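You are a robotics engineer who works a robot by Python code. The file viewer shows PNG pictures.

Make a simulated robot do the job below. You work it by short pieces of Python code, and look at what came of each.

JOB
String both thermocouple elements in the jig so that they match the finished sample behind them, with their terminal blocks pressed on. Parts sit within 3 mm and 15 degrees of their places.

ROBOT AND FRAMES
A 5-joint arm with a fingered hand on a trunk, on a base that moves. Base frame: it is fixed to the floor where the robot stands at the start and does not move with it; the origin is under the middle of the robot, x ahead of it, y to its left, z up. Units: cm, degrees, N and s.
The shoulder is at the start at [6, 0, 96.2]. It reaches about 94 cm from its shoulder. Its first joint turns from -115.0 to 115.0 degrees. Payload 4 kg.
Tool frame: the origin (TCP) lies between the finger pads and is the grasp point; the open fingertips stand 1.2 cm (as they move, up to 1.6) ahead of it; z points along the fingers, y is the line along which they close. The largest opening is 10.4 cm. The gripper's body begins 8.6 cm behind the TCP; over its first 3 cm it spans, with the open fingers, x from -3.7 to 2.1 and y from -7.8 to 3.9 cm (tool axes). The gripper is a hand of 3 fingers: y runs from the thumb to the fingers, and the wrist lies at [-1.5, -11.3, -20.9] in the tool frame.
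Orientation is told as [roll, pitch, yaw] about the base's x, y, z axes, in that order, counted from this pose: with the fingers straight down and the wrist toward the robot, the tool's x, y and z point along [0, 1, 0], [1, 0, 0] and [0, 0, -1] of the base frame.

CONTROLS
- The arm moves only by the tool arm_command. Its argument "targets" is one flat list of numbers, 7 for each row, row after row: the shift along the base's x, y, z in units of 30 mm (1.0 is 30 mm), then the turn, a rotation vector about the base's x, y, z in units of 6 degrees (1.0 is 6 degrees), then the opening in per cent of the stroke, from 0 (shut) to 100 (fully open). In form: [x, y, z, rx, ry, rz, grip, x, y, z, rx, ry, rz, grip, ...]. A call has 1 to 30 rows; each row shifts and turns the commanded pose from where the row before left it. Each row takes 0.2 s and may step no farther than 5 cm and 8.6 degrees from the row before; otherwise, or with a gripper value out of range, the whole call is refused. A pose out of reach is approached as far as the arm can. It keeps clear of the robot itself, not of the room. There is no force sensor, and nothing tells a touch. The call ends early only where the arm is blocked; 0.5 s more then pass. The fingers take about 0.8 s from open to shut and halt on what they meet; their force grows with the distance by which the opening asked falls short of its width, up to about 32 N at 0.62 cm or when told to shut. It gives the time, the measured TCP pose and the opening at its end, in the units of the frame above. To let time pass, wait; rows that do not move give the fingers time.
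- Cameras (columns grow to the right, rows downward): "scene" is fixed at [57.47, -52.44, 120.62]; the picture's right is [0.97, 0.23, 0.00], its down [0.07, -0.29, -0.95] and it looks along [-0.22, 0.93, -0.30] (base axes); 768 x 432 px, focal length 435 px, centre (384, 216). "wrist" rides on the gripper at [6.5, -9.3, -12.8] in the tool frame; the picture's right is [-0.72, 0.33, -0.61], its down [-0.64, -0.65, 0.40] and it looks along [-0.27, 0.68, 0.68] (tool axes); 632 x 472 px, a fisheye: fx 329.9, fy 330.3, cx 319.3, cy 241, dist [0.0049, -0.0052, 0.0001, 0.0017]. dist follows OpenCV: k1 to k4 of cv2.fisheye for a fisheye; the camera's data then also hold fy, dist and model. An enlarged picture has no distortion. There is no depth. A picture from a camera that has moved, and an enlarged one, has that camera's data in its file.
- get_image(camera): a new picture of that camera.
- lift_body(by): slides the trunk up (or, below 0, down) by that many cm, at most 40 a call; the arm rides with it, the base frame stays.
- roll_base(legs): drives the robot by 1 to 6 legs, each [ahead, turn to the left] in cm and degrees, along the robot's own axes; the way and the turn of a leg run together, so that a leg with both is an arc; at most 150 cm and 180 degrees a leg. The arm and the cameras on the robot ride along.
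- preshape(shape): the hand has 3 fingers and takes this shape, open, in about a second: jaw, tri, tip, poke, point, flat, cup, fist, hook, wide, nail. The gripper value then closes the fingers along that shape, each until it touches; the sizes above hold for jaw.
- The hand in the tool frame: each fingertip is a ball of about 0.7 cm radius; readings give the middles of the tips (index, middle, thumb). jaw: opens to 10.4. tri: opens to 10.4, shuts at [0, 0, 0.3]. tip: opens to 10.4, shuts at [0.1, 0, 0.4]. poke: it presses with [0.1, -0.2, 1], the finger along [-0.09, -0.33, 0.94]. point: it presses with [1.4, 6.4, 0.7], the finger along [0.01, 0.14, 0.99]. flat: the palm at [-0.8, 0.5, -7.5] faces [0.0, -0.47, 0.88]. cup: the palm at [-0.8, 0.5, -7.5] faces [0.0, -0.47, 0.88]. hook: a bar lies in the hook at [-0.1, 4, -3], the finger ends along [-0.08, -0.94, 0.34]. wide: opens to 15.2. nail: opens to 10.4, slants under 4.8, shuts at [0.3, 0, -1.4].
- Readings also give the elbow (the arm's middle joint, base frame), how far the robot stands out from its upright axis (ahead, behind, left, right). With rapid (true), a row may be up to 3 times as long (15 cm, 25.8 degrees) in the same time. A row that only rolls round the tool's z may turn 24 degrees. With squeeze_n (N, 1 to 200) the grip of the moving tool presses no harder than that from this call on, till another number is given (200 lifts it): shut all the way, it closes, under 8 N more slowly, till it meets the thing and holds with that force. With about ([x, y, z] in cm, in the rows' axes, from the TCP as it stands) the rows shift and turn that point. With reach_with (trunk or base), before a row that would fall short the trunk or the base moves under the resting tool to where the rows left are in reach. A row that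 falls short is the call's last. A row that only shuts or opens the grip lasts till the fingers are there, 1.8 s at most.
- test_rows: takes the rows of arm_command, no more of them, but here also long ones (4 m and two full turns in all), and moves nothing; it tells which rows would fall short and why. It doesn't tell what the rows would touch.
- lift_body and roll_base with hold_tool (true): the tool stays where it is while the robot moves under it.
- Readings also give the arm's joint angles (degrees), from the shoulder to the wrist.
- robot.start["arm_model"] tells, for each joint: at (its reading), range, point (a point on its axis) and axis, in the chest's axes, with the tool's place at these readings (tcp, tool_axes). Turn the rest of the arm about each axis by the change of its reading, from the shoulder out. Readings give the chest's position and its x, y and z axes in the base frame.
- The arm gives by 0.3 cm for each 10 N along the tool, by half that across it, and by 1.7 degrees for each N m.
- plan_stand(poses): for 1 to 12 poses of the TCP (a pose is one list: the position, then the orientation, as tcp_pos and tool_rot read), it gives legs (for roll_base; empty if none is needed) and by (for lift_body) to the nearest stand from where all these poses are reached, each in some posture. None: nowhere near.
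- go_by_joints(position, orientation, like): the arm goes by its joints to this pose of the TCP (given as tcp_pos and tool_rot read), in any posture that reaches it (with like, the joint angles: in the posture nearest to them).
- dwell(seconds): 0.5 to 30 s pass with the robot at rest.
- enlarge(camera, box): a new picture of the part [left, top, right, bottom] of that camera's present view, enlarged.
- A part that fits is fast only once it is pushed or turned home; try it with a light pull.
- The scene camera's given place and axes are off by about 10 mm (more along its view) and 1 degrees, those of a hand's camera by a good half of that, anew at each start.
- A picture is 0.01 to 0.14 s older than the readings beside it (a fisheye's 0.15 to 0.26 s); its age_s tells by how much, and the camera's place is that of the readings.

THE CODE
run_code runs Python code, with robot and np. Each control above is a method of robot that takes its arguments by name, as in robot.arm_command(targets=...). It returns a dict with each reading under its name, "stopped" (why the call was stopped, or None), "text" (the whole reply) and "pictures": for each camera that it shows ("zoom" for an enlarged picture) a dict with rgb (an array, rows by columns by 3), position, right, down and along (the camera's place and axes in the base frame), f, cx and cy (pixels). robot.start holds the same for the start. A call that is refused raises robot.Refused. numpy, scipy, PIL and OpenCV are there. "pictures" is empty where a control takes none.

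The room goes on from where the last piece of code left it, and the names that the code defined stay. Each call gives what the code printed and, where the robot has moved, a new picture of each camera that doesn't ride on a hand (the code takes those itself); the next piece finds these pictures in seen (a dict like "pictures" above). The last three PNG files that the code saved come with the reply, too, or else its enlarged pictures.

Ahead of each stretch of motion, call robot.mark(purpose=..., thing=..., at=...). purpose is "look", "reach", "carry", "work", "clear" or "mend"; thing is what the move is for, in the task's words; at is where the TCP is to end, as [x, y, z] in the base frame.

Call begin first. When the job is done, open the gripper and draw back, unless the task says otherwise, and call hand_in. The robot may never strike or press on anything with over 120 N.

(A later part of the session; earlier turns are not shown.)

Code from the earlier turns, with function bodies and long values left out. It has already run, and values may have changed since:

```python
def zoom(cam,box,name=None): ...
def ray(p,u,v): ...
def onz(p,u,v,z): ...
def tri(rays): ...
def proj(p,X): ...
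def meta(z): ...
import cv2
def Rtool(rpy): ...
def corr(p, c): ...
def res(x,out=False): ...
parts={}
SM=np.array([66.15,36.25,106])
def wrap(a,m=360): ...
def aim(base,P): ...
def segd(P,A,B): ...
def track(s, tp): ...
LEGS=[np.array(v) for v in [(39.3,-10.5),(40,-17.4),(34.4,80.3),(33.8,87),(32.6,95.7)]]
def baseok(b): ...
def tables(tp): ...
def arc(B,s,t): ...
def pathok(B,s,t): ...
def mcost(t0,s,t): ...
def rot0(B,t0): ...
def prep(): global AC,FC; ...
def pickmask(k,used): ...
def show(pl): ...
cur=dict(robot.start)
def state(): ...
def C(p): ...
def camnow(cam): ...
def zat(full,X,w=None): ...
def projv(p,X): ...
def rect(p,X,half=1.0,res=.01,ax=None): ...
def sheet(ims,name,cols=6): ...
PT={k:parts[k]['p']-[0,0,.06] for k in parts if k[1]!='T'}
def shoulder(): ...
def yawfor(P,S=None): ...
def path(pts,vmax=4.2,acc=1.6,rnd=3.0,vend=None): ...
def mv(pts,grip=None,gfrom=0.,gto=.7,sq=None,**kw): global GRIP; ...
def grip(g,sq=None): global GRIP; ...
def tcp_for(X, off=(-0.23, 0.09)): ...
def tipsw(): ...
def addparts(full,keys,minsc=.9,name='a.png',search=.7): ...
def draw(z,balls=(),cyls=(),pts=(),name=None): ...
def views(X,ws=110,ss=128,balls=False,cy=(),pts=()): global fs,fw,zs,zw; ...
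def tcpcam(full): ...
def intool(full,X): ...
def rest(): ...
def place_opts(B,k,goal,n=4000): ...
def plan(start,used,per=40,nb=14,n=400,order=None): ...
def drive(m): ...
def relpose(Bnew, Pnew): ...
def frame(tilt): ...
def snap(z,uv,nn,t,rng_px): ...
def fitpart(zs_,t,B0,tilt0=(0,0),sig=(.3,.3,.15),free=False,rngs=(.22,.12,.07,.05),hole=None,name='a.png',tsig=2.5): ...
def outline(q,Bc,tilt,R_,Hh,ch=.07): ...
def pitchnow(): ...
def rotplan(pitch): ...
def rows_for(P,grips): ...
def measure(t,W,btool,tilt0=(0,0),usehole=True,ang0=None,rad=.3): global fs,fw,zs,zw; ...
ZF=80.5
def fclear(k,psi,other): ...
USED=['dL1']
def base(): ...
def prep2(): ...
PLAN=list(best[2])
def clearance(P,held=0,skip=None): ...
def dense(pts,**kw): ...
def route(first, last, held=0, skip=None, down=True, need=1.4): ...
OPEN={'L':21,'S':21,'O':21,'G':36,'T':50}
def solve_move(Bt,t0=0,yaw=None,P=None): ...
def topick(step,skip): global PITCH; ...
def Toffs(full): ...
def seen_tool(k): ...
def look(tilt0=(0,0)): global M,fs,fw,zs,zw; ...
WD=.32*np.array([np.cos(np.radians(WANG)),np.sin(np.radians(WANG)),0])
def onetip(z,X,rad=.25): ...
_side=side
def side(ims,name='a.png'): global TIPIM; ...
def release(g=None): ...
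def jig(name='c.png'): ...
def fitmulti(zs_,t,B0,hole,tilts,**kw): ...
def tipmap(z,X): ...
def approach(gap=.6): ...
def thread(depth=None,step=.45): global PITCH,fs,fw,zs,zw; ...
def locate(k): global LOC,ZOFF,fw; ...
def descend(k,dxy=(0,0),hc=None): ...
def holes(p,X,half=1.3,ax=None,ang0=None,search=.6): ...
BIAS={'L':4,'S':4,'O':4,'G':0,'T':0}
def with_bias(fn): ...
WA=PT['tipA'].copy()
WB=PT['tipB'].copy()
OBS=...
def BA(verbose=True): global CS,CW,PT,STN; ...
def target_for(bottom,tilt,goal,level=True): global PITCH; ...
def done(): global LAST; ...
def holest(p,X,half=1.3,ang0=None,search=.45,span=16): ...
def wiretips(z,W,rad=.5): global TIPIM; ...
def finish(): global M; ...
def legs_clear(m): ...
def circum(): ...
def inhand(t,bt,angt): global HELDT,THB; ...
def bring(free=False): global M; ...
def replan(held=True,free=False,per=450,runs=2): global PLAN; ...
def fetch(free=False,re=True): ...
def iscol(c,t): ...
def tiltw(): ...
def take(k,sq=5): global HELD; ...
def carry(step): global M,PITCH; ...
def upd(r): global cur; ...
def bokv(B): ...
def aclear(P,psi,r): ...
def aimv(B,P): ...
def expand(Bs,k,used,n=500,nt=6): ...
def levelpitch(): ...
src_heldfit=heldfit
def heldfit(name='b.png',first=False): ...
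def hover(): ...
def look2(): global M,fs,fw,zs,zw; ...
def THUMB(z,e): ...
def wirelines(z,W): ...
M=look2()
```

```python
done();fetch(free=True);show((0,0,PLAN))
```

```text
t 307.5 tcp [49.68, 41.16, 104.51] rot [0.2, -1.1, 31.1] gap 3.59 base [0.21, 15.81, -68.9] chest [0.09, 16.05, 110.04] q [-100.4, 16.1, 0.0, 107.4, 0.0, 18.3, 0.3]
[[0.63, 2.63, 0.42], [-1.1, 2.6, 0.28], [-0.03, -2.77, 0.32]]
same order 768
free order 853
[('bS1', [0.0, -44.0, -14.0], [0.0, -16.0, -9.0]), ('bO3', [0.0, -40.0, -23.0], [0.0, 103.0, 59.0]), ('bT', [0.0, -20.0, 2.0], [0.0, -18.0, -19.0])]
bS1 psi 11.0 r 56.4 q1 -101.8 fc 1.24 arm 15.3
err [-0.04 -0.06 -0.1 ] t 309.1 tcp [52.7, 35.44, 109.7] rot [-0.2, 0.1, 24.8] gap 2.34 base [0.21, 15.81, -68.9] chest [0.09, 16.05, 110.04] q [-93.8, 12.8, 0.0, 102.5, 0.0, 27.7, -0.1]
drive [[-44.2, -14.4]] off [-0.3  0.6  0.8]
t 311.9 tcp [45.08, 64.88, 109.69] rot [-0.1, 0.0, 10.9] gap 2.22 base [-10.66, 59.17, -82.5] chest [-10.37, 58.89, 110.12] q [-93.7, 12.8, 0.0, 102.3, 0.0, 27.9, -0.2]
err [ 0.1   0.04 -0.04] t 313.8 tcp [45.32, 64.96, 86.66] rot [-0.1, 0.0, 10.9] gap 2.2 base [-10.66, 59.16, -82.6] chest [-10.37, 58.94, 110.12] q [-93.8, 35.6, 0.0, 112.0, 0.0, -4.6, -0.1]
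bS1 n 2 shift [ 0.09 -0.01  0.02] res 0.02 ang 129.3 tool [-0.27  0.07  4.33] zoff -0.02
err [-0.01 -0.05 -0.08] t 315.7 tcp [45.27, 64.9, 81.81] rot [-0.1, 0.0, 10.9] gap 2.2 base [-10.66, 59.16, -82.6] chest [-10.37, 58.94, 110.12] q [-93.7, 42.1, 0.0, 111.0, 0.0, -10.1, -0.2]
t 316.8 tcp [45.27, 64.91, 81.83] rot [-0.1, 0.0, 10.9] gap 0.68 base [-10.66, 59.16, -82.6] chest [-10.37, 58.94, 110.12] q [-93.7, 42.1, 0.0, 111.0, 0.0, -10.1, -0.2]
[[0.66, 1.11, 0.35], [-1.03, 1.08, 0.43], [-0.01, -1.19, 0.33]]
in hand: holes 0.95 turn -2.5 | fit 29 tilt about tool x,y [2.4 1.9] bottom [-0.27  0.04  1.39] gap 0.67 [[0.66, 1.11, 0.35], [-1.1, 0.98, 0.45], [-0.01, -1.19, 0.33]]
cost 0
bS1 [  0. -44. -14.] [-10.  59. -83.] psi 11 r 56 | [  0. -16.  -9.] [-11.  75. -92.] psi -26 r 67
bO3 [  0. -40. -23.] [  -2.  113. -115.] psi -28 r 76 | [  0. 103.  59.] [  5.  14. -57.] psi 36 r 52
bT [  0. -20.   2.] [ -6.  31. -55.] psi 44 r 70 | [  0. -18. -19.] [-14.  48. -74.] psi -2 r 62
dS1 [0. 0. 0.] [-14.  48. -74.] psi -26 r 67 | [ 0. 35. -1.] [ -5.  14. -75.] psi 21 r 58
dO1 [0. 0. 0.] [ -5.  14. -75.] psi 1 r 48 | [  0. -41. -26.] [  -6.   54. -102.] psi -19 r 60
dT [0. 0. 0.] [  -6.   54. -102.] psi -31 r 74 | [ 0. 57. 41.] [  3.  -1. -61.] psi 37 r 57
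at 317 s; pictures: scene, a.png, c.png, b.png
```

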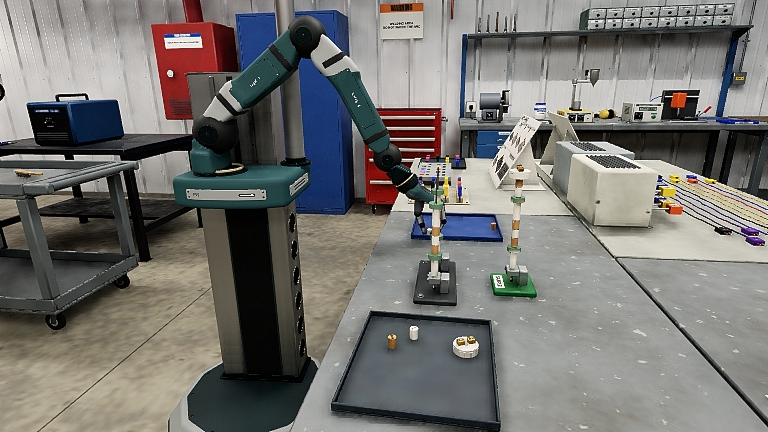

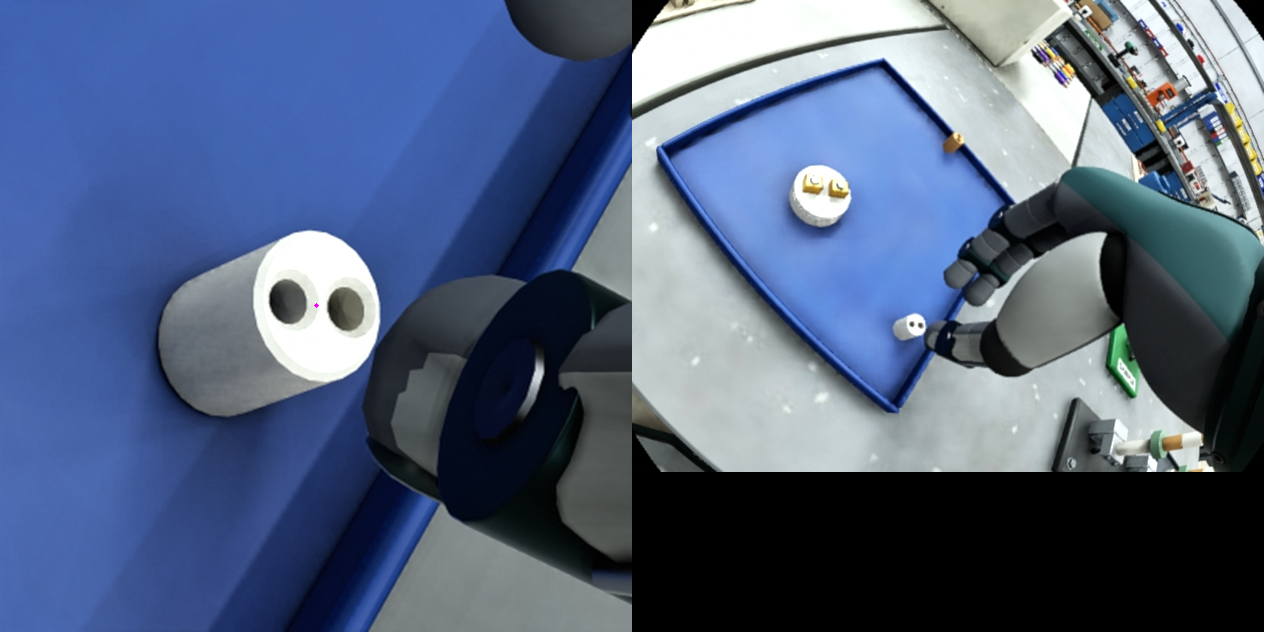

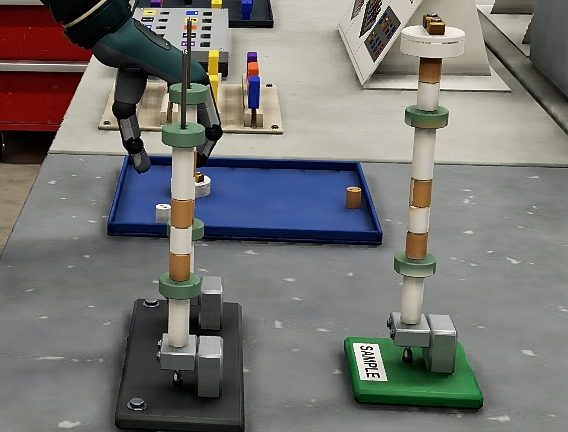

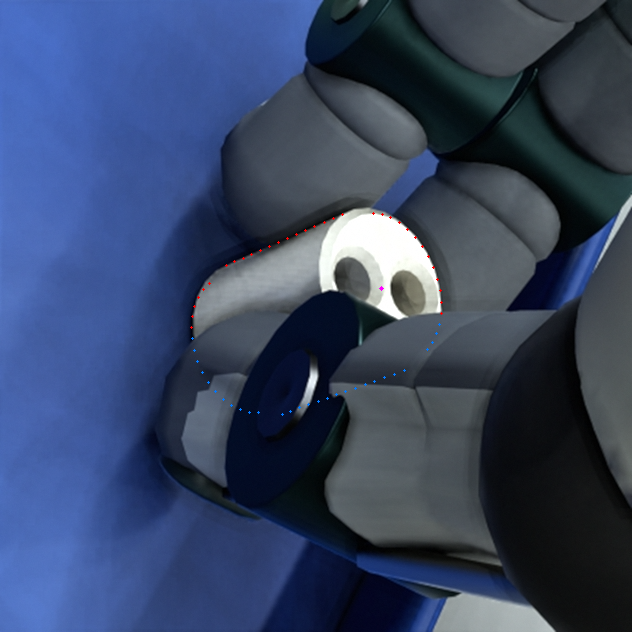

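```python
fw=camnow('wrist');zb=zat(fw,parts['bT']['p']-[0,0,1],100);zo=zat(fw,PT['bO3']-[0,0,1],50);_side([zb['rgb'],zo['rgb']],'a.png')
fs=camnow('scene');zd=zat(fs,parts['dT']['p']-[0,0,1],64);zsm=zat(fs,SM-[0,0,1.5],64);_side([zd['rgb'],zsm['rgb']],'b.png')
print(meta(zb),meta(zd),meta(zsm))
```

```text
{'position': array([34.85, 69.45, 94.65]), 'right': array([ 0.456, -0.642,  0.616]), 'down': array([-0.519, -0.754, -0.403]), 'along': array([ 0.724, -0.136, -0.677]), 'f': 1676.1, 'cx': 906.6, 'cy': 876.7, 'age_s': 0.201, 'cam': 'wrist', 'st': 223} {'position': array([ 57.47, -52.44, 120.62]), 'right': array([0.973, 0.23 , 0.   ]), 'down': array([ 0.07 , -0.294, -0.953]), 'along': array([-0.219,  0.928, -0.302]), 'f': 5220.8, 'cx': -600.0, 'cy': -1320.0, 'age_s': 0.067, 'cam': 'scene', 'st': 223} {'position': array([ 57.47, -52.44, 120.62]), 'right': array([0.973, 0.23 , 0.   ]), 'down': array([ 0.07 , -0.294, -0.953]), 'along': array([-0.219,  0.928, -0.302]), 'f': 5220.8, 'cx': -1272.0, 'cy': 720.0, 'age_s': 0.067, 'cam': 'scene', 'st': 223}
at 317 s; pictures: a.png, b.png
```

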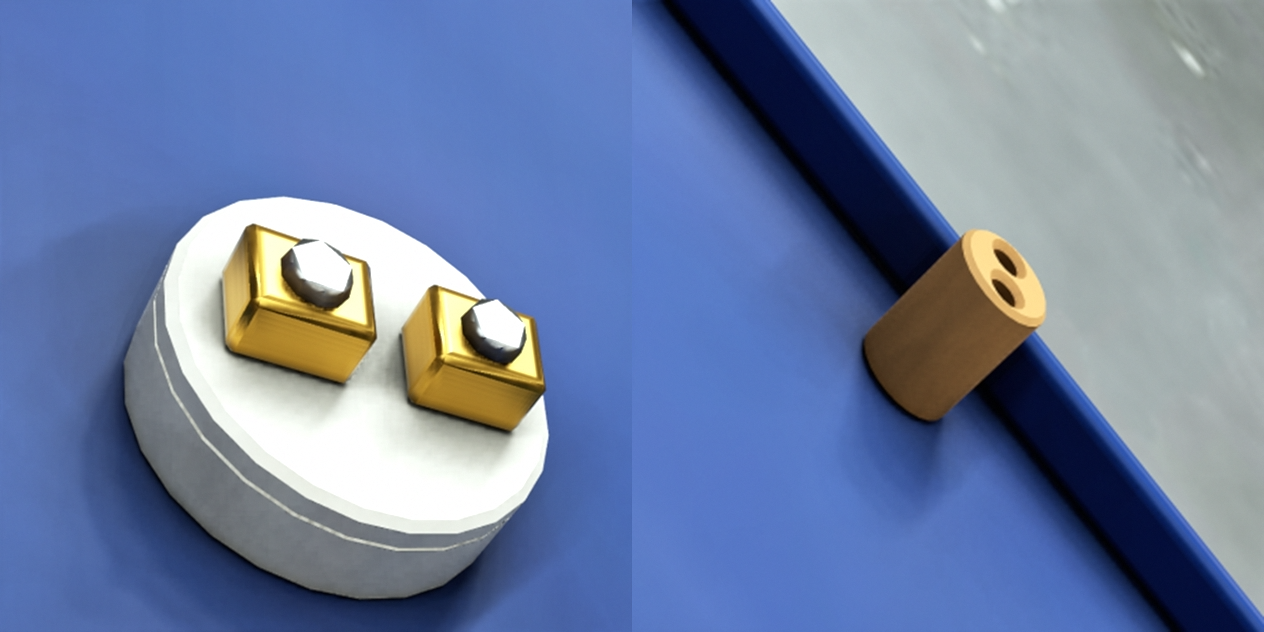

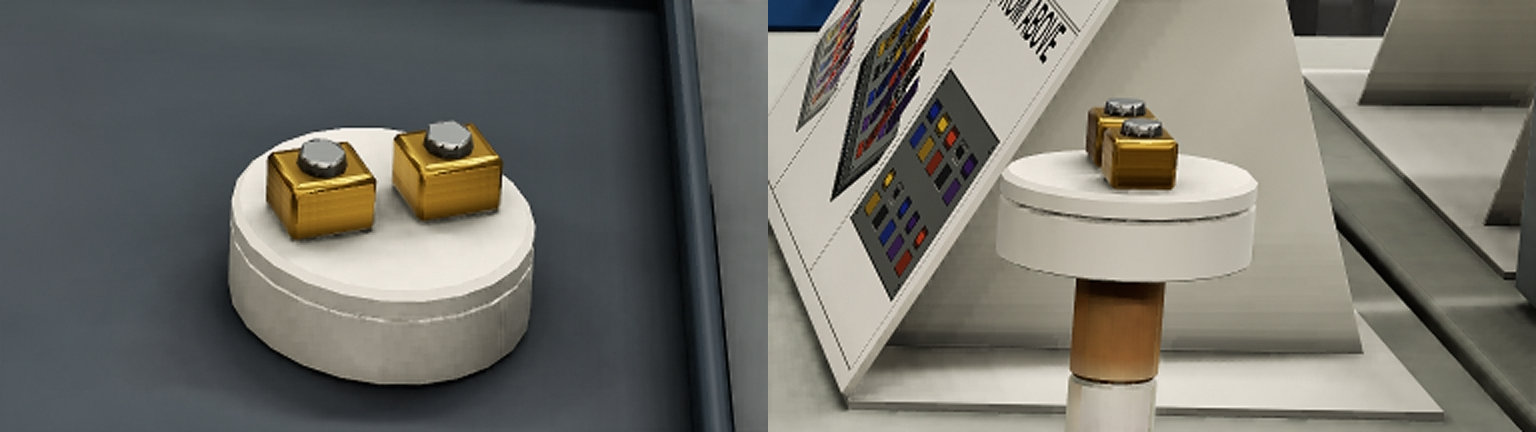

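```python
bring()
```

```text
same order 697
[('bS1', [0.0, 0.0, 0.0], [0.0, -12.0, -10.0]), ('bO3', [0.0, -43.0, -20.0], [0.0, 103.0, 53.0]), ('bT', [0.0, -24.0, 6.0], [0.0, -20.0, -11.0])]
goal -22.6 r 65.4 q1 -76.1 pitch 0.0 [  0.  -11.5 -10.4] [46.5 41.1]
err [-0.09  0.03  0.09] t 320.2 tcp [54.22, 40.74, 109.68] rot [-0.1, 0.4, -12.1] gap 0.65 base [-10.66, 59.16, -82.6] chest [-10.37, 58.93, 110.12] q [-70.8, 27.8, 0.0, 80.7, 0.0, 34.8, 0.0]
in hand: holes 0.96 turn 0.0 | fit 28 tilt about tool x,y [2.8 2.5] bottom [-0.23 -0.    1.39] gap 0.65 [[0.66, 1.11, 0.35], [-1.1, 0.98, 0.45], [-0.01, -1.19, 0.33]]
drive [[-11.6, -10.4]] off [ 0.3 -0.3 -0.1]
t 321.6 tcp [49.5, 40.85, 109.67] rot [-0.1, 0.2, -22.5] gap 0.65 base [-10.81, 70.36, -93.1] chest [-10.97, 70.38, 110.04] q [-70.8, 27.8, 0.0, 80.7, 0.0, 34.7, 0.0]
err [-0.02 -0.05 -0.04] t 322.4 tcp [49.53, 41.03, 108.51] rot [0.1, 0.3, -22.5] gap 0.65 base [-10.81, 70.34, -93.1] chest [-10.84, 70.26, 110.05] q [-70.9, 28.3, 0.0, 81.9, 0.0, 33.1, 0.1]
tips -0.04 -0.09 -87 91 | outline [-0.02 -0.12] 18.8 agree holes ang 93.5 sc 0.95 yaw err 0.2 tilt [3.1 0.3] [32, 55] tool [-0.27  0.1   1.43] | tips sc 99 shift [ 0.05  0.08 -0.03] | wire-bottom [-0.14  0.12 -2.23]
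err [ 0.1   0.06 -0.02] t 324.0 tcp [49.51, 41.19, 106.89] rot [0.1, 0.3, -22.5] gap 0.65 base [-10.81, 70.34, -93.1] chest [-10.83, 70.25, 110.05] q [-71.1, 28.7, 0.0, 83.8, 0.0, 30.7, 0.2]
lines -0.10 sc 34 shift [ 0.15 -0.04  0.01] tilt [3.  0.3] [34, 46] tool [-0.21  0.09  1.43] was [-0.27  0.1   1.43] | wire-bottom [-0.03 -0.11 -0.62]
moved [-0.08  0.   -2.15] asked [-0.03 -0.11] -2.12 t 326.4 tcp [49.42, 41.2, 104.77] rot [0.0, 0.3, -22.5] gap 0.65 base [-10.81, 70.35, -93.1] chest [-10.83, 70.27, 110.05] q [-70.9, 29.8, 0.0, 85.7, 0.0, 27.7, 0.1]
at 326 s; pictures: scene, c.png, b.png, a.png
```

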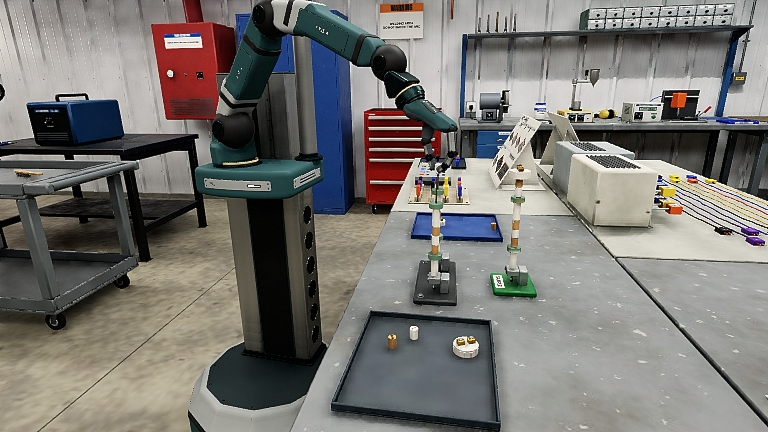

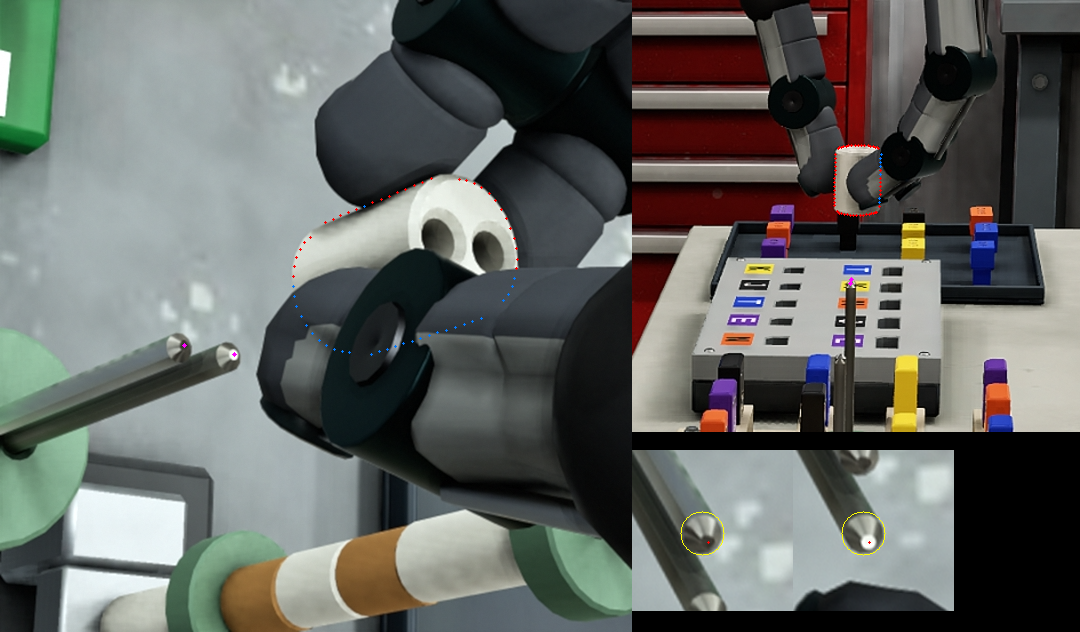

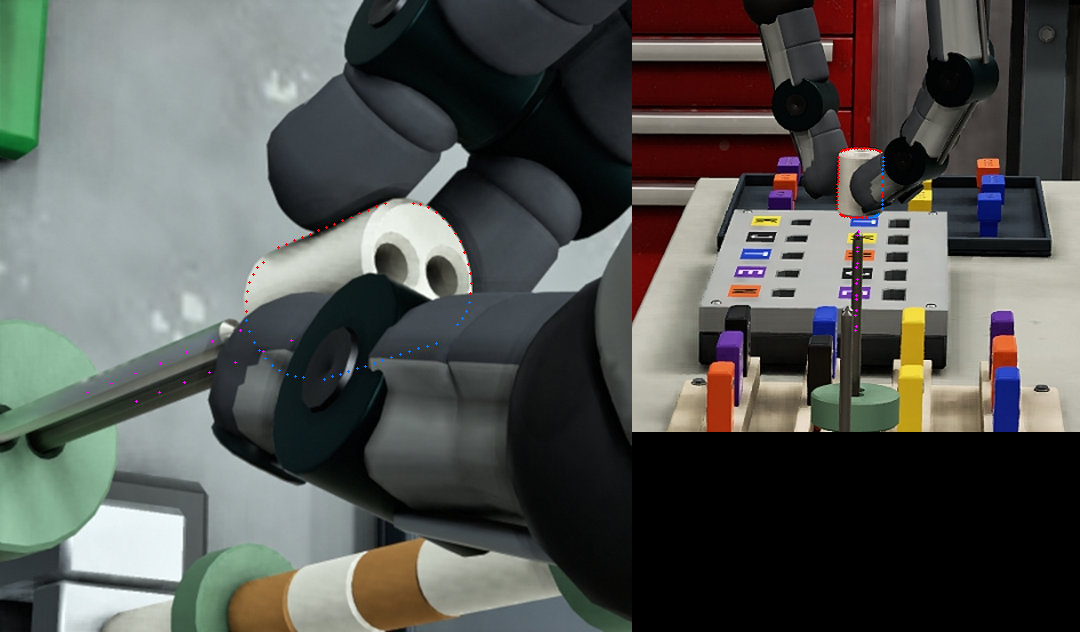

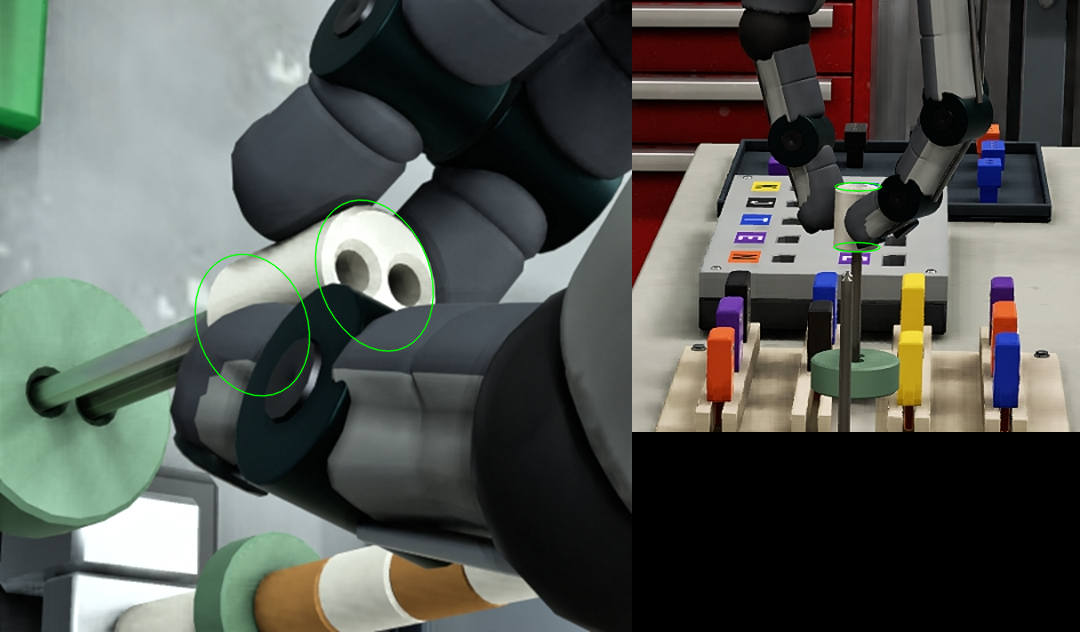

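```python
done()
h=holes(zo,PT['bO3'],half=1.5,search=.7,ang0=27);q=C(zo);print(h['c']-PT['bO3'],h['ang'],h['sc'])
A,B=onz(q,33,0,ZF),onz(q,524,632,ZF);d=(B-A)/np.linalg.norm(B-A);n=np.array([-d[1],d[0],0]);n*=np.sign(n[0]);print('dir',np.degrees(np.arctan2(d[1],d[0]))%180,'inner face from bead centre',(A-h['c'])@n)
for uv in((100,0),(137,0),(310,255),(330,238)):
    o,v=ray(q,*uv);t=((A-o)@n)/(v@n);print(uv,'height on inner face',(o+v*t)[2]-ZF)
im=draw(zo,cyls=[(np.r_[h['c'][:2],ZF],.71),(np.r_[h['c'][:2],ZF+1.85],.71)]);cv2.line(im,(33,0),(524,632),(255,0,0),1)
_side([im,np.clip(zo['rgb'].astype(float)*2.2,0,255).astype(np.uint8)],'a.png')
```

```text
t 327.5 tcp [49.62, 41.02, 104.82] rot [0.1, 0.3, -22.5] gap 2.1 base [-10.81, 70.34, -93.1] chest [-10.84, 70.25, 110.05] q [-70.9, 29.9, 0.0, 85.6, 0.0, 27.7, 0.1]
[[0.59, 1.79, 0.42], [-1.08, 1.77, 0.36], [0.0, -1.88, 0.29]]
[ 0.071 -0.132  0.   ] 27.967961061942184 0.94767773
dir 90.80670807256831 inner face from bead centre 1.2534312105084084
(100, 0) height on inner face 0.6965197227447391
(137, 0) height on inner face 1.0736330903868065
(310, 255) height on inner face 0.8341109503976156
(330, 238) height on inner face 1.1761632023945197
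at 328 s; pictures: scene, a.png
```

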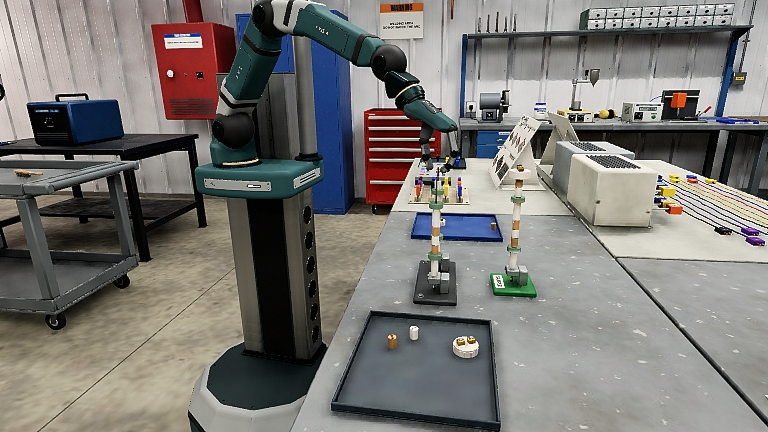

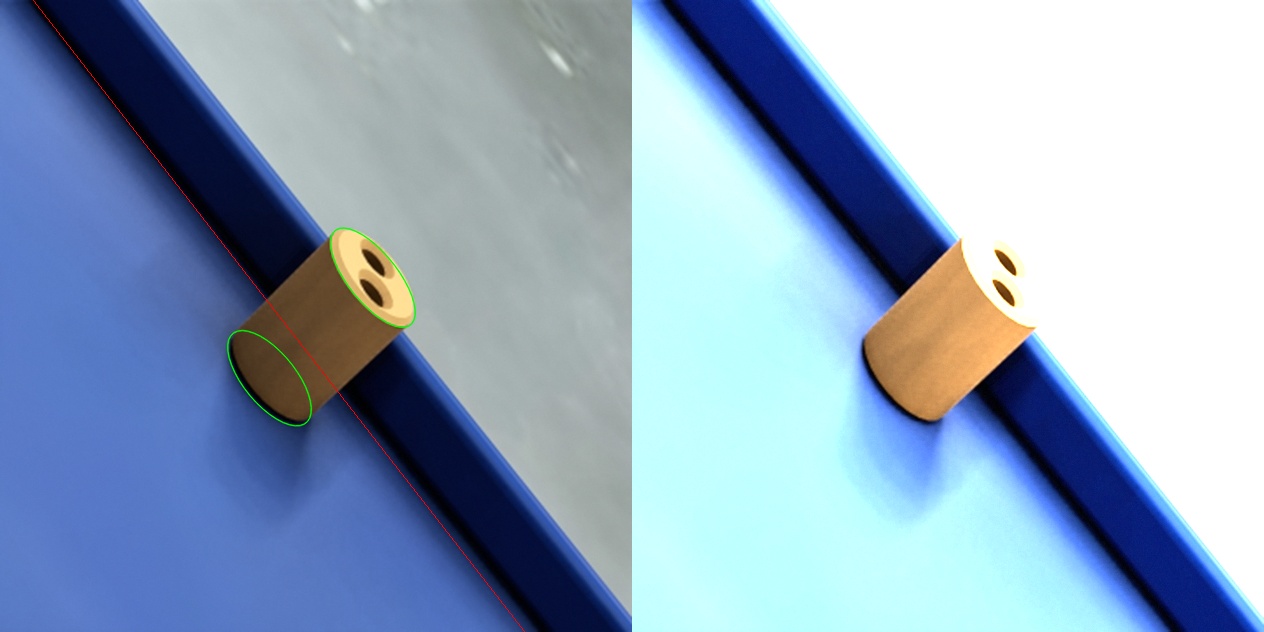

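```python
replan(held=False,free=True);show((0,0,PLAN))
assert PLAN[0][0]=='bO3'
OPEN['O']=19
topick(PLAN[0],LAST);jig()
```

```text
same order 622
free order 640
cost 0
bO3 [  0. -45. -18.] [  -2.  114. -111.] psi -29 r 75 | [  0. 102.  50.] [  5.  15. -62.] psi 36 r 52
bT [  0. -17.   9.] [ -5.  29. -52.] psi 45 r 70 | [  0. -18. -20.] [-13.  46. -73.] psi -0 r 61
dS1 [0. 0. 0.] [-13.  46. -73.] psi -25 r 65 | [ 0. 34. -1.] [ -3.  13. -74.] psi 22 r 56
dO1 [0. 0. 0.] [ -3.  13. -74.] psi 1 r 47 | [  0. -41. -21.] [ -7.  54. -95.] psi -19 r 61
dT [0. 0. 0.] [ -7.  54. -95.] psi -31 r 75 | [ 0. 56. 36.] [  5.   0. -59.] psi 38 r 55
bO3 psi -28.8 r 75.4 q1 -88.9 fc 1.00 arm 26.0
err [-0.08  0.02 -0.05] t 329.6 tcp [63.11, 51.54, 109.75] rot [0.0, 0.1, -10.9] gap 1.92 base [-10.81, 70.34, -93.1] chest [-10.83, 70.25, 110.05] q [-82.3, 50.1, 0.0, 43.1, 0.0, 49.9, 0.0]
drive [[-44.5, -18.0]] off [ 0.2  0.3 -0.4]
t 332.5 tcp [62.9, 73.06, 109.65] rot [0.0, 0.1, -29.0] gap 1.92 base [-1.28, 113.99, -111.5] chest [-1.46, 113.85, 110.08] q [-82.4, 49.9, 0.0, 43.5, 0.0, 49.6, 0.1]
err [ 0.05  0.05 -0.03] t 334.5 tcp [63.13, 73.24, 86.67] rot [0.1, 0.0, -28.9] gap 1.92 base [-1.28, 113.99, -111.5] chest [-1.47, 113.82, 110.08] q [-82.5, 62.0, 0.0, 58.9, 0.0, 22.2, 0.2]
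bO3 n 1 shift [ 0.13 -0.02 -0.05] res 0.01 ang 28.0 tool [-0.31  0.05  4.43] zoff 0.09
at 335 s; pictures: scene, a.png, c.png
```

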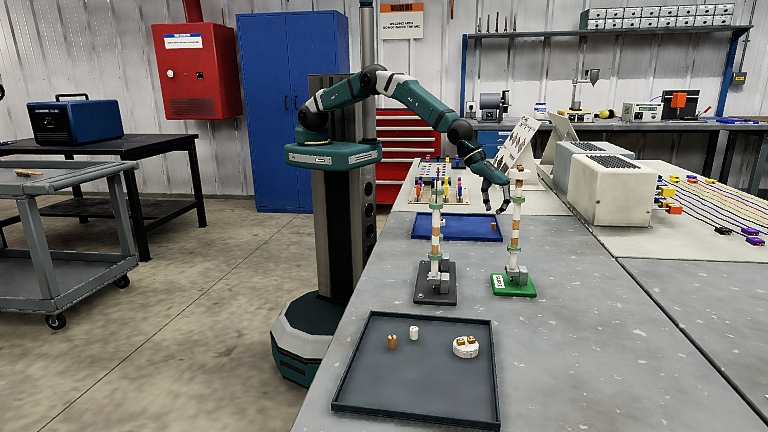

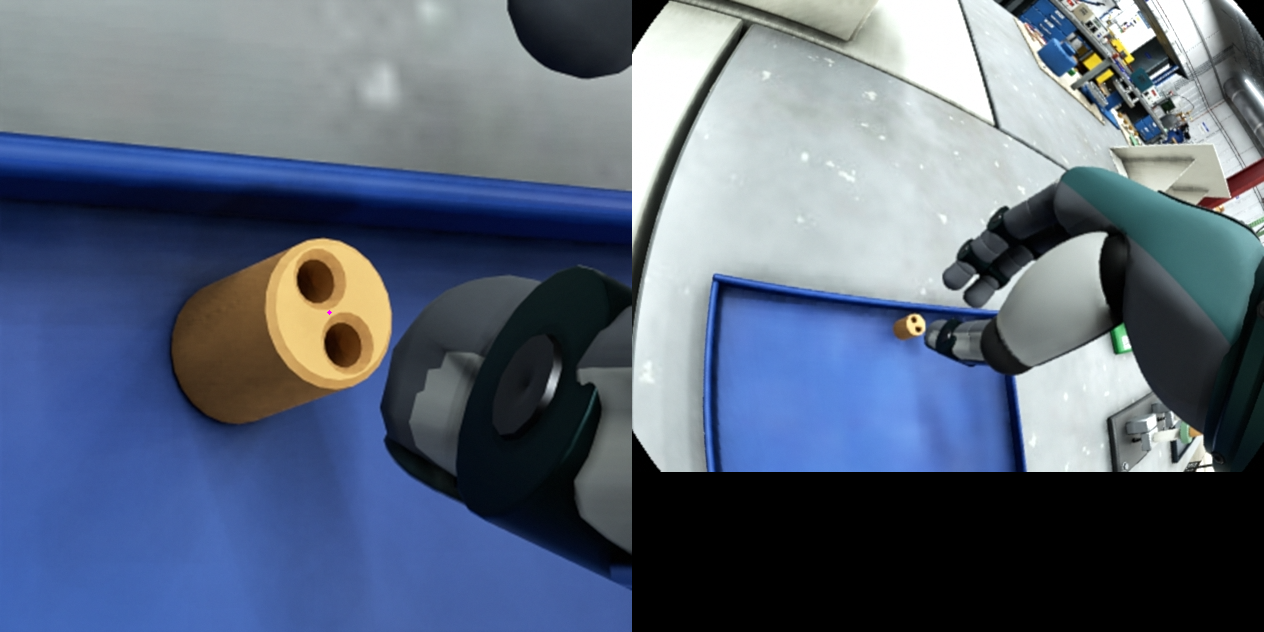

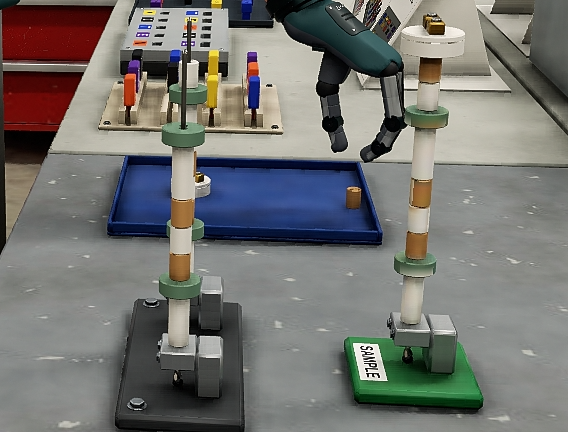

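```python
PITCH=-4.5;descend('bO3',hc=1.58);rest()
X=PT['bO3'];views(X-[0,0,.5],ss=56,cy=[(X+[0,0,.06],.71)]);print(tcpcam(fw),cur['fingertips'])
```

```text
err [-0.08  0.    0.14] t 336.3 tcp [63.0, 73.25, 82.5] rot [0.2, -4.3, -28.8] gap 1.92 base [-1.28, 113.99, -111.5] chest [-1.47, 113.82, 110.08] q [-82.5, 64.4, 0.0, 63.5, 0.0, 10.6, 0.1]
[63.053 73.088 82.481] [[0.58, 1.65, 0.36], [-1.15, 1.73, 0.45], [0.05, -1.81, 0.32]]
at 337 s; pictures: scene, a.png
```

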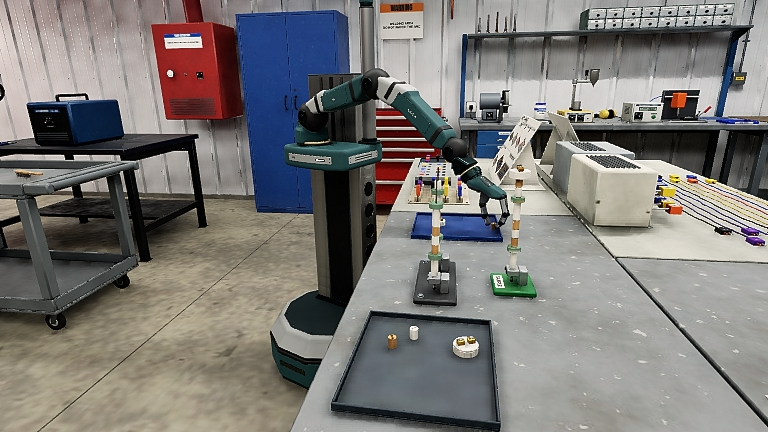

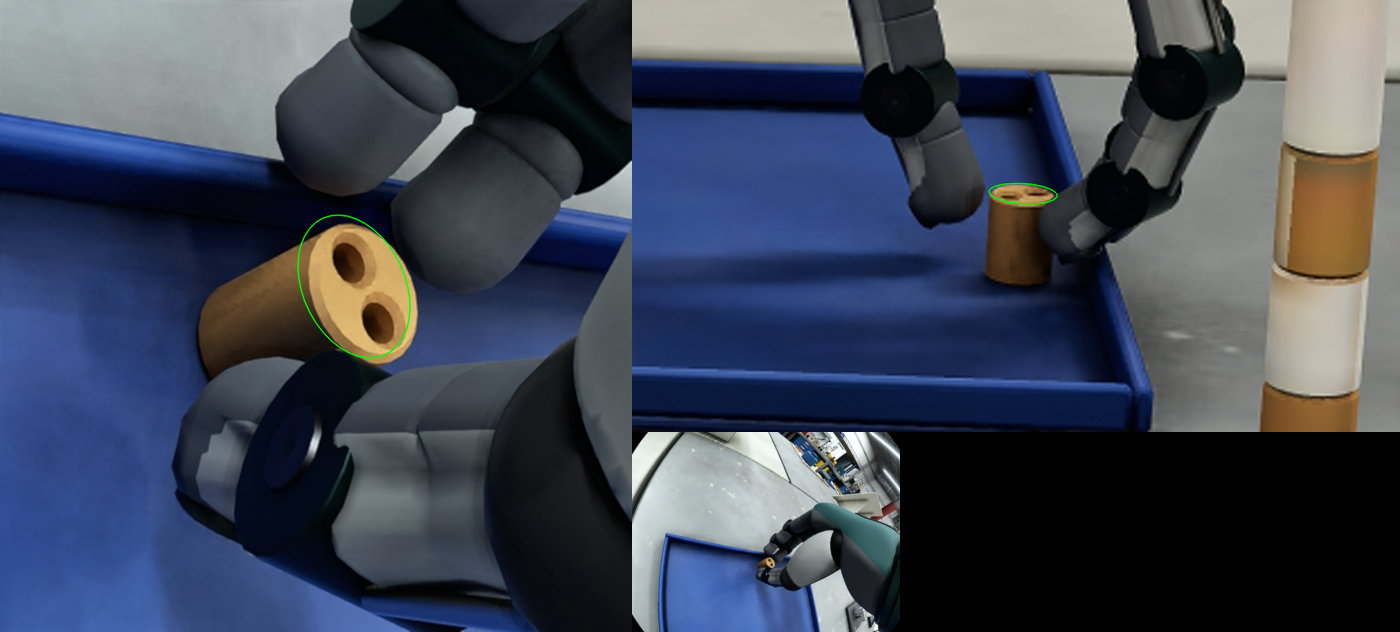

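```python
k='bO3';angt=parts[k]['ang']-cur['tool_rot'][2];grip(0,sq=5);rest();f_=camnow('wrist');Rt=Rtool(cur['tool_rot']);up=Rt.T@[0,0,1.]
c=np.r_[circum()+[-.1,.05],.38];bt=c-up*((tcpcam(f_)+Rt@c)[2]-ZF)
HELD=dict(k=k,bt=bt,angt=angt,nt=up.copy());USED.append(k);print(bt,up)
ok=src_heldfit();print(HELD)
views(X-[0,0,.5],ss=56,cy=[(X+[0,0,.06],.71)])
```

```text
t 337.9 tcp [63.1, 73.3, 82.56] rot [0.2, -4.3, -28.9] gap 0.31 base [-1.28, 113.99, -111.5] chest [-1.49, 113.83, 110.08] q [-82.5, 64.3, 0.0, 63.6, 0.0, 10.6, 0.2]
[[0.56, 1.04, 0.47], [-1.16, 1.04, 0.39], [0.08, -1.03, 0.34]]
[-0.406  0.07   2.09 ] [ 0.003  0.075 -0.997]
in hand: holes 0.40 turn -19.6 | fit 20 tilt about tool x,y [0.8 5. ] bottom [-0.38  0.    2.08] gap 0.32 [[0.56, 1.04, 0.47], [-1.16, 1.04, 0.39], [0.08, -1.03, 0.34]]
{'k': 'bO3', 'bt': array([-0.376,  0.003,  2.084]), 'angt': np.float64(56.926259641311084), 'nt': array([-0.084,  0.089, -0.993])}
at 338 s; pictures: scene, b.png, a.png
```

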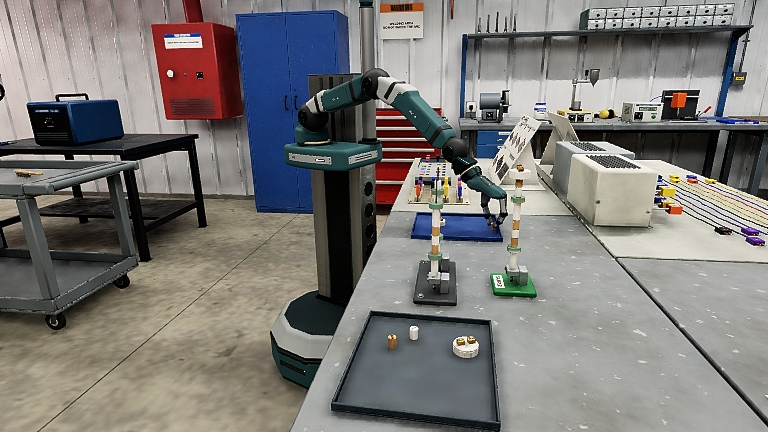

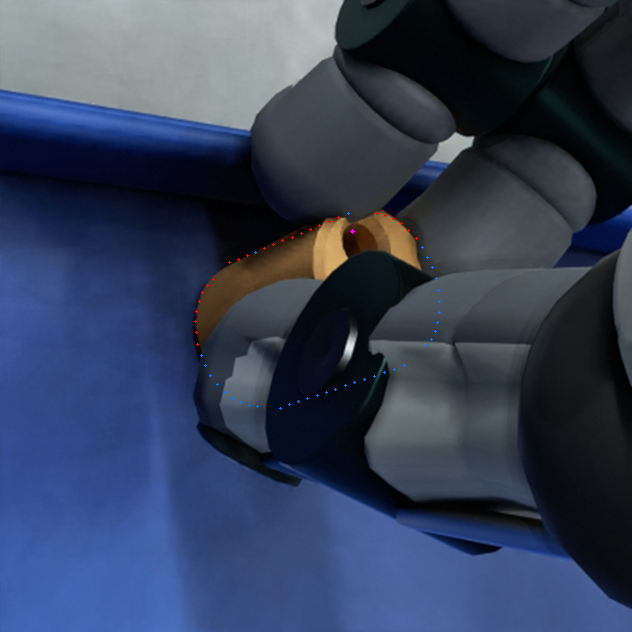

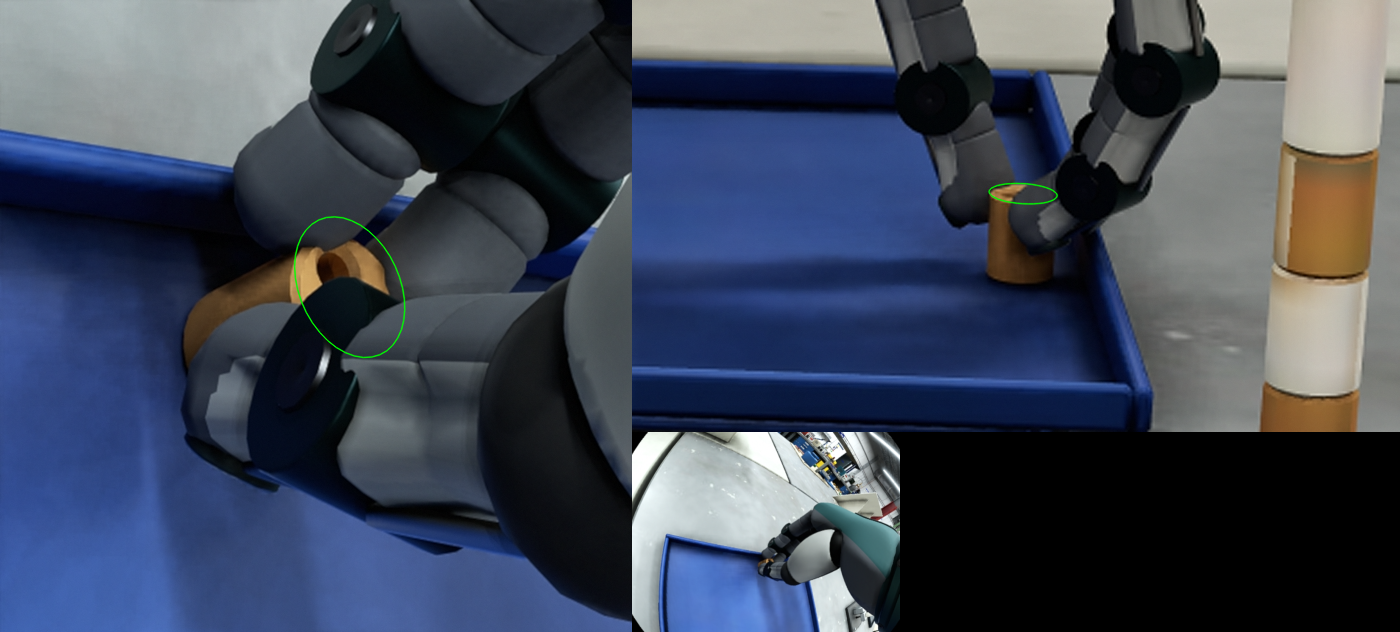

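```python
T=np.array(cur['tcp_pos']);psi=np.radians(cur['tool_rot'][2]);u=np.array([np.cos(psi),np.sin(psi),0]);PITCH=None
robot.mark(purpose='carry',thing='orange bead',at=[float(x) for x in T-2.4*u])
mv([T+[0,0,.45]-.3*u,T-2.1*u+[0,0,.45],T-2.4*u+[0,0,-.06]],vmax=.8,acc=.4,rnd=.4,vend=.2)
robot.mark(purpose='reach',thing='orange bead',at=[float(x) for x in T-2.4*u-[0,0,.7]])
grip(21);rest();USED.pop();OPEN['O']=21
PT['bO3']=PT['bO3']-2.4*u;parts['bO3']['p']=PT['bO3']+[0,0,.06];OBS=[o for o in OBS if o[0]!='bO3']
X=PT['bO3'];views(X-[0,0,.5],ss=56,cy=[(X+[0,0,.06],.71)]);z=zat(fw,X);h=holes(z,X,half=1.5,search=.6,ang0=28);print(h['c']-X,h['ang'],h['sc'],intool(fw,h['c']),tcpcam(fw))
```

```text
err [-0.02 -0.12 -0.06] t 340.1 tcp [60.99, 74.35, 82.43] rot [0.1, -4.3, -28.9] gap 0.42 base [-1.28, 113.99, -111.5] chest [-1.48, 113.83, 110.09] q [-82.4, 60.5, 0.0, 71.9, 0.0, 6.3, 0.1]
t 341.3 tcp [60.92, 74.31, 82.3] rot [-0.1, -4.3, -29.0] gap 2.14 base [-1.28, 113.99, -111.5] chest [-1.47, 113.82, 110.08] q [-82.4, 60.5, 0.0, 71.9, 0.0, 6.2, 0.1]
[[0.66, 1.79, 0.4], [-1.15, 1.79, 0.39], [-0.08, -1.86, 0.34]]
[ 0.038 -0.219  0.   ] 21.975379891596774 0.95308757 [-0.256  0.24   0.138] [60.88  74.18  82.475]
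at 342 s; pictures: scene, a.png
```

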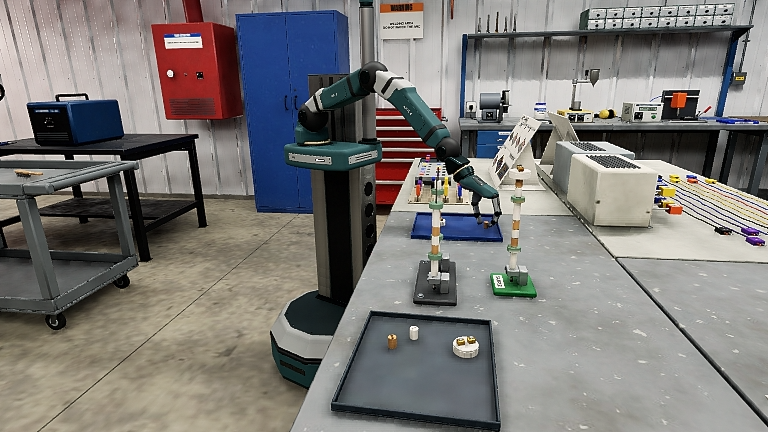

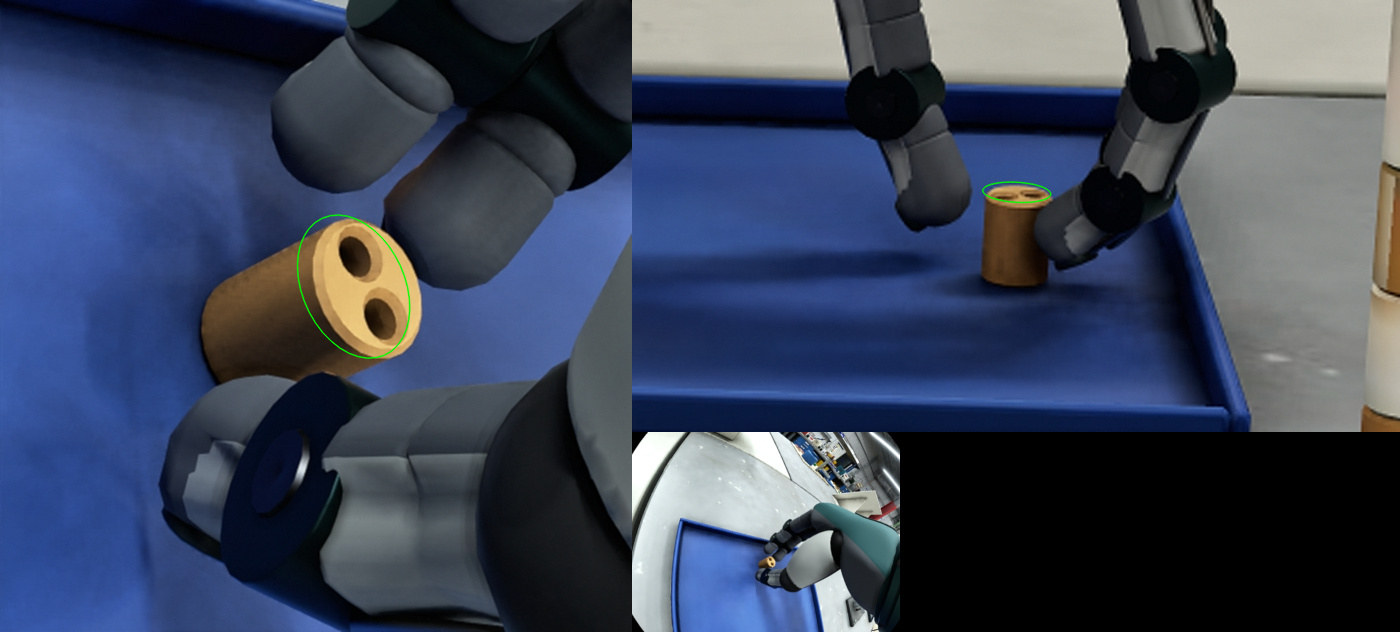

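```python
parts['bO3']['ang']=h['ang'];PITCH=0.;T=np.array(cur['tcp_pos'])
mv([T+.07*u+[0,0,-.6]],acc=.4,vmax=.4);take('bO3')
```

```text
err [0.11 0.05 0.05] t 342.6 tcp [61.1, 74.33, 81.77] rot [0.0, -0.2, -28.8] gap 2.15 base [-1.28, 113.99, -111.5] chest [-1.46, 113.82, 110.08] q [-82.5, 62.7, 0.0, 66.8, 0.0, 13.2, 0.1]
t 343.9 tcp [61.08, 74.32, 81.79] rot [0.0, -0.3, -28.9] gap 0.43 base [-1.28, 113.99, -111.5] chest [-1.47, 113.82, 110.08] q [-82.5, 62.6, 0.0, 66.9, 0.0, 13.1, 0.1]
[[0.65, 0.78, 0.47], [-1.12, 0.83, 0.5], [0.11, -1.14, 0.34]]
in hand: holes 0.95 turn -5.9 | fit 22 tilt about tool x,y [1.3 1.8] bottom [-0.33 -0.16  1.31] gap 0.3 [[0.65, 0.78, 0.47], [-1.12, 0.83, 0.5], [0.03, -1.36, 0.24]]
at 344 s; pictures: scene, b.png
```

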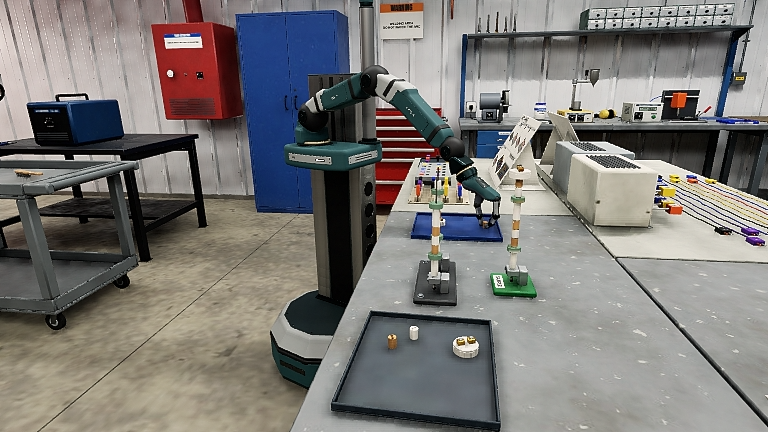

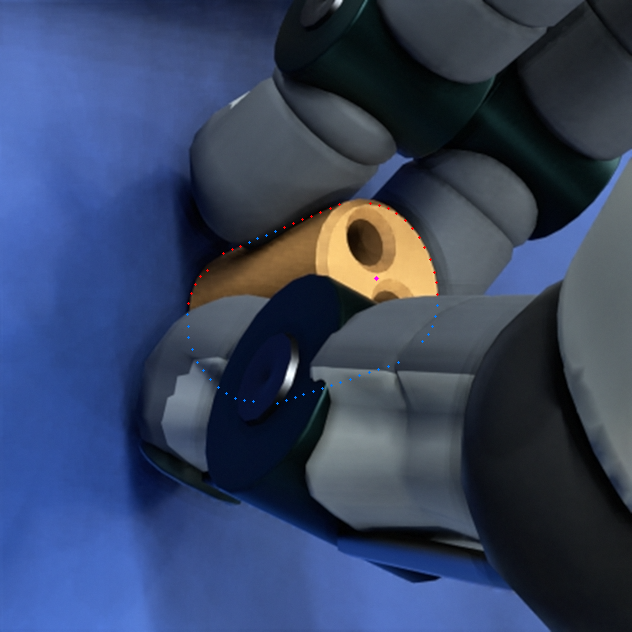

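```python
print(PLAN[0] if PLAN else None)
print(HELD)
print(state())
```

```text
('bO3', array([  0.   , -44.52 , -18.023]), array([  -1.508,  113.69 , -111.123]), np.float64(-28.80667196469848), array([  0.   , 102.42 ,  49.572]), array([  4.834,  14.637, -61.55 ]), np.float64(35.59522780253037))
{'k': 'bO3', 'bt': array([-0.357, -0.137,  1.308]), 'angt': np.float64(44.87996322111148), 'nt': array([-0.011,  0.01 , -1.   ])}
t 344.4 tcp [61.08, 74.32, 81.79] rot [0.0, -0.3, -28.9] gap 0.3 base [-1.28, 113.99, -111.5] chest [-1.47, 113.82, 110.08] q [-82.5, 62.6, 0.0, 66.9, 0.0, 13.1, 0.1]
None
at 344 s; pictures: none, as the robot has not moved
```

```python
print(BIAS,LEGS,WA,WB)
for goal in (48.4,45,42):
    st=place_opts(base(),'bO3',goal,n=20000)
    print(goal,len(st))
    for s in st[:5]: print('  ',round(s[0],1),s[1].round(1),s[2][0][4].round(1),np.round(aimv(s[1],WB),1))
ok=heldfit();print(HELD)
```

```text
{'L': 1, 'S': 1, 'O': 1, 'G': 0, 'T': 0} [array([ 39.3, -10.5]), array([ 40. , -17.4]), array([34.4, 80.3]), array([33.8, 87. ]), array([32.6, 95.7])] [ 50.151  29.804 104.921] [ 49.38   40.801 104.907]
48.4 0
45 0
42 1
   203.1 [  5.3   7.4 -53.5] [ -7.9 112.9  65.8] [  42.    55.7 -103.2]
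in hand: holes 0.95 turn -0.1 | fit 21 tilt about tool x,y [ 3.6 -3.8] bottom [-0.49 -0.22  1.31] gap 0.3 [[0.65, 0.78, 0.47], [-1.12, 0.83, 0.5], [0.03, -1.36, 0.24]]
{'k': 'bO3', 'bt': array([-0.43 , -0.158,  1.315]), 'angt': np.float64(44.73180689541236), 'nt': array([ 0.023,  0.024, -0.999])}
at 344 s; pictures: b.png
```

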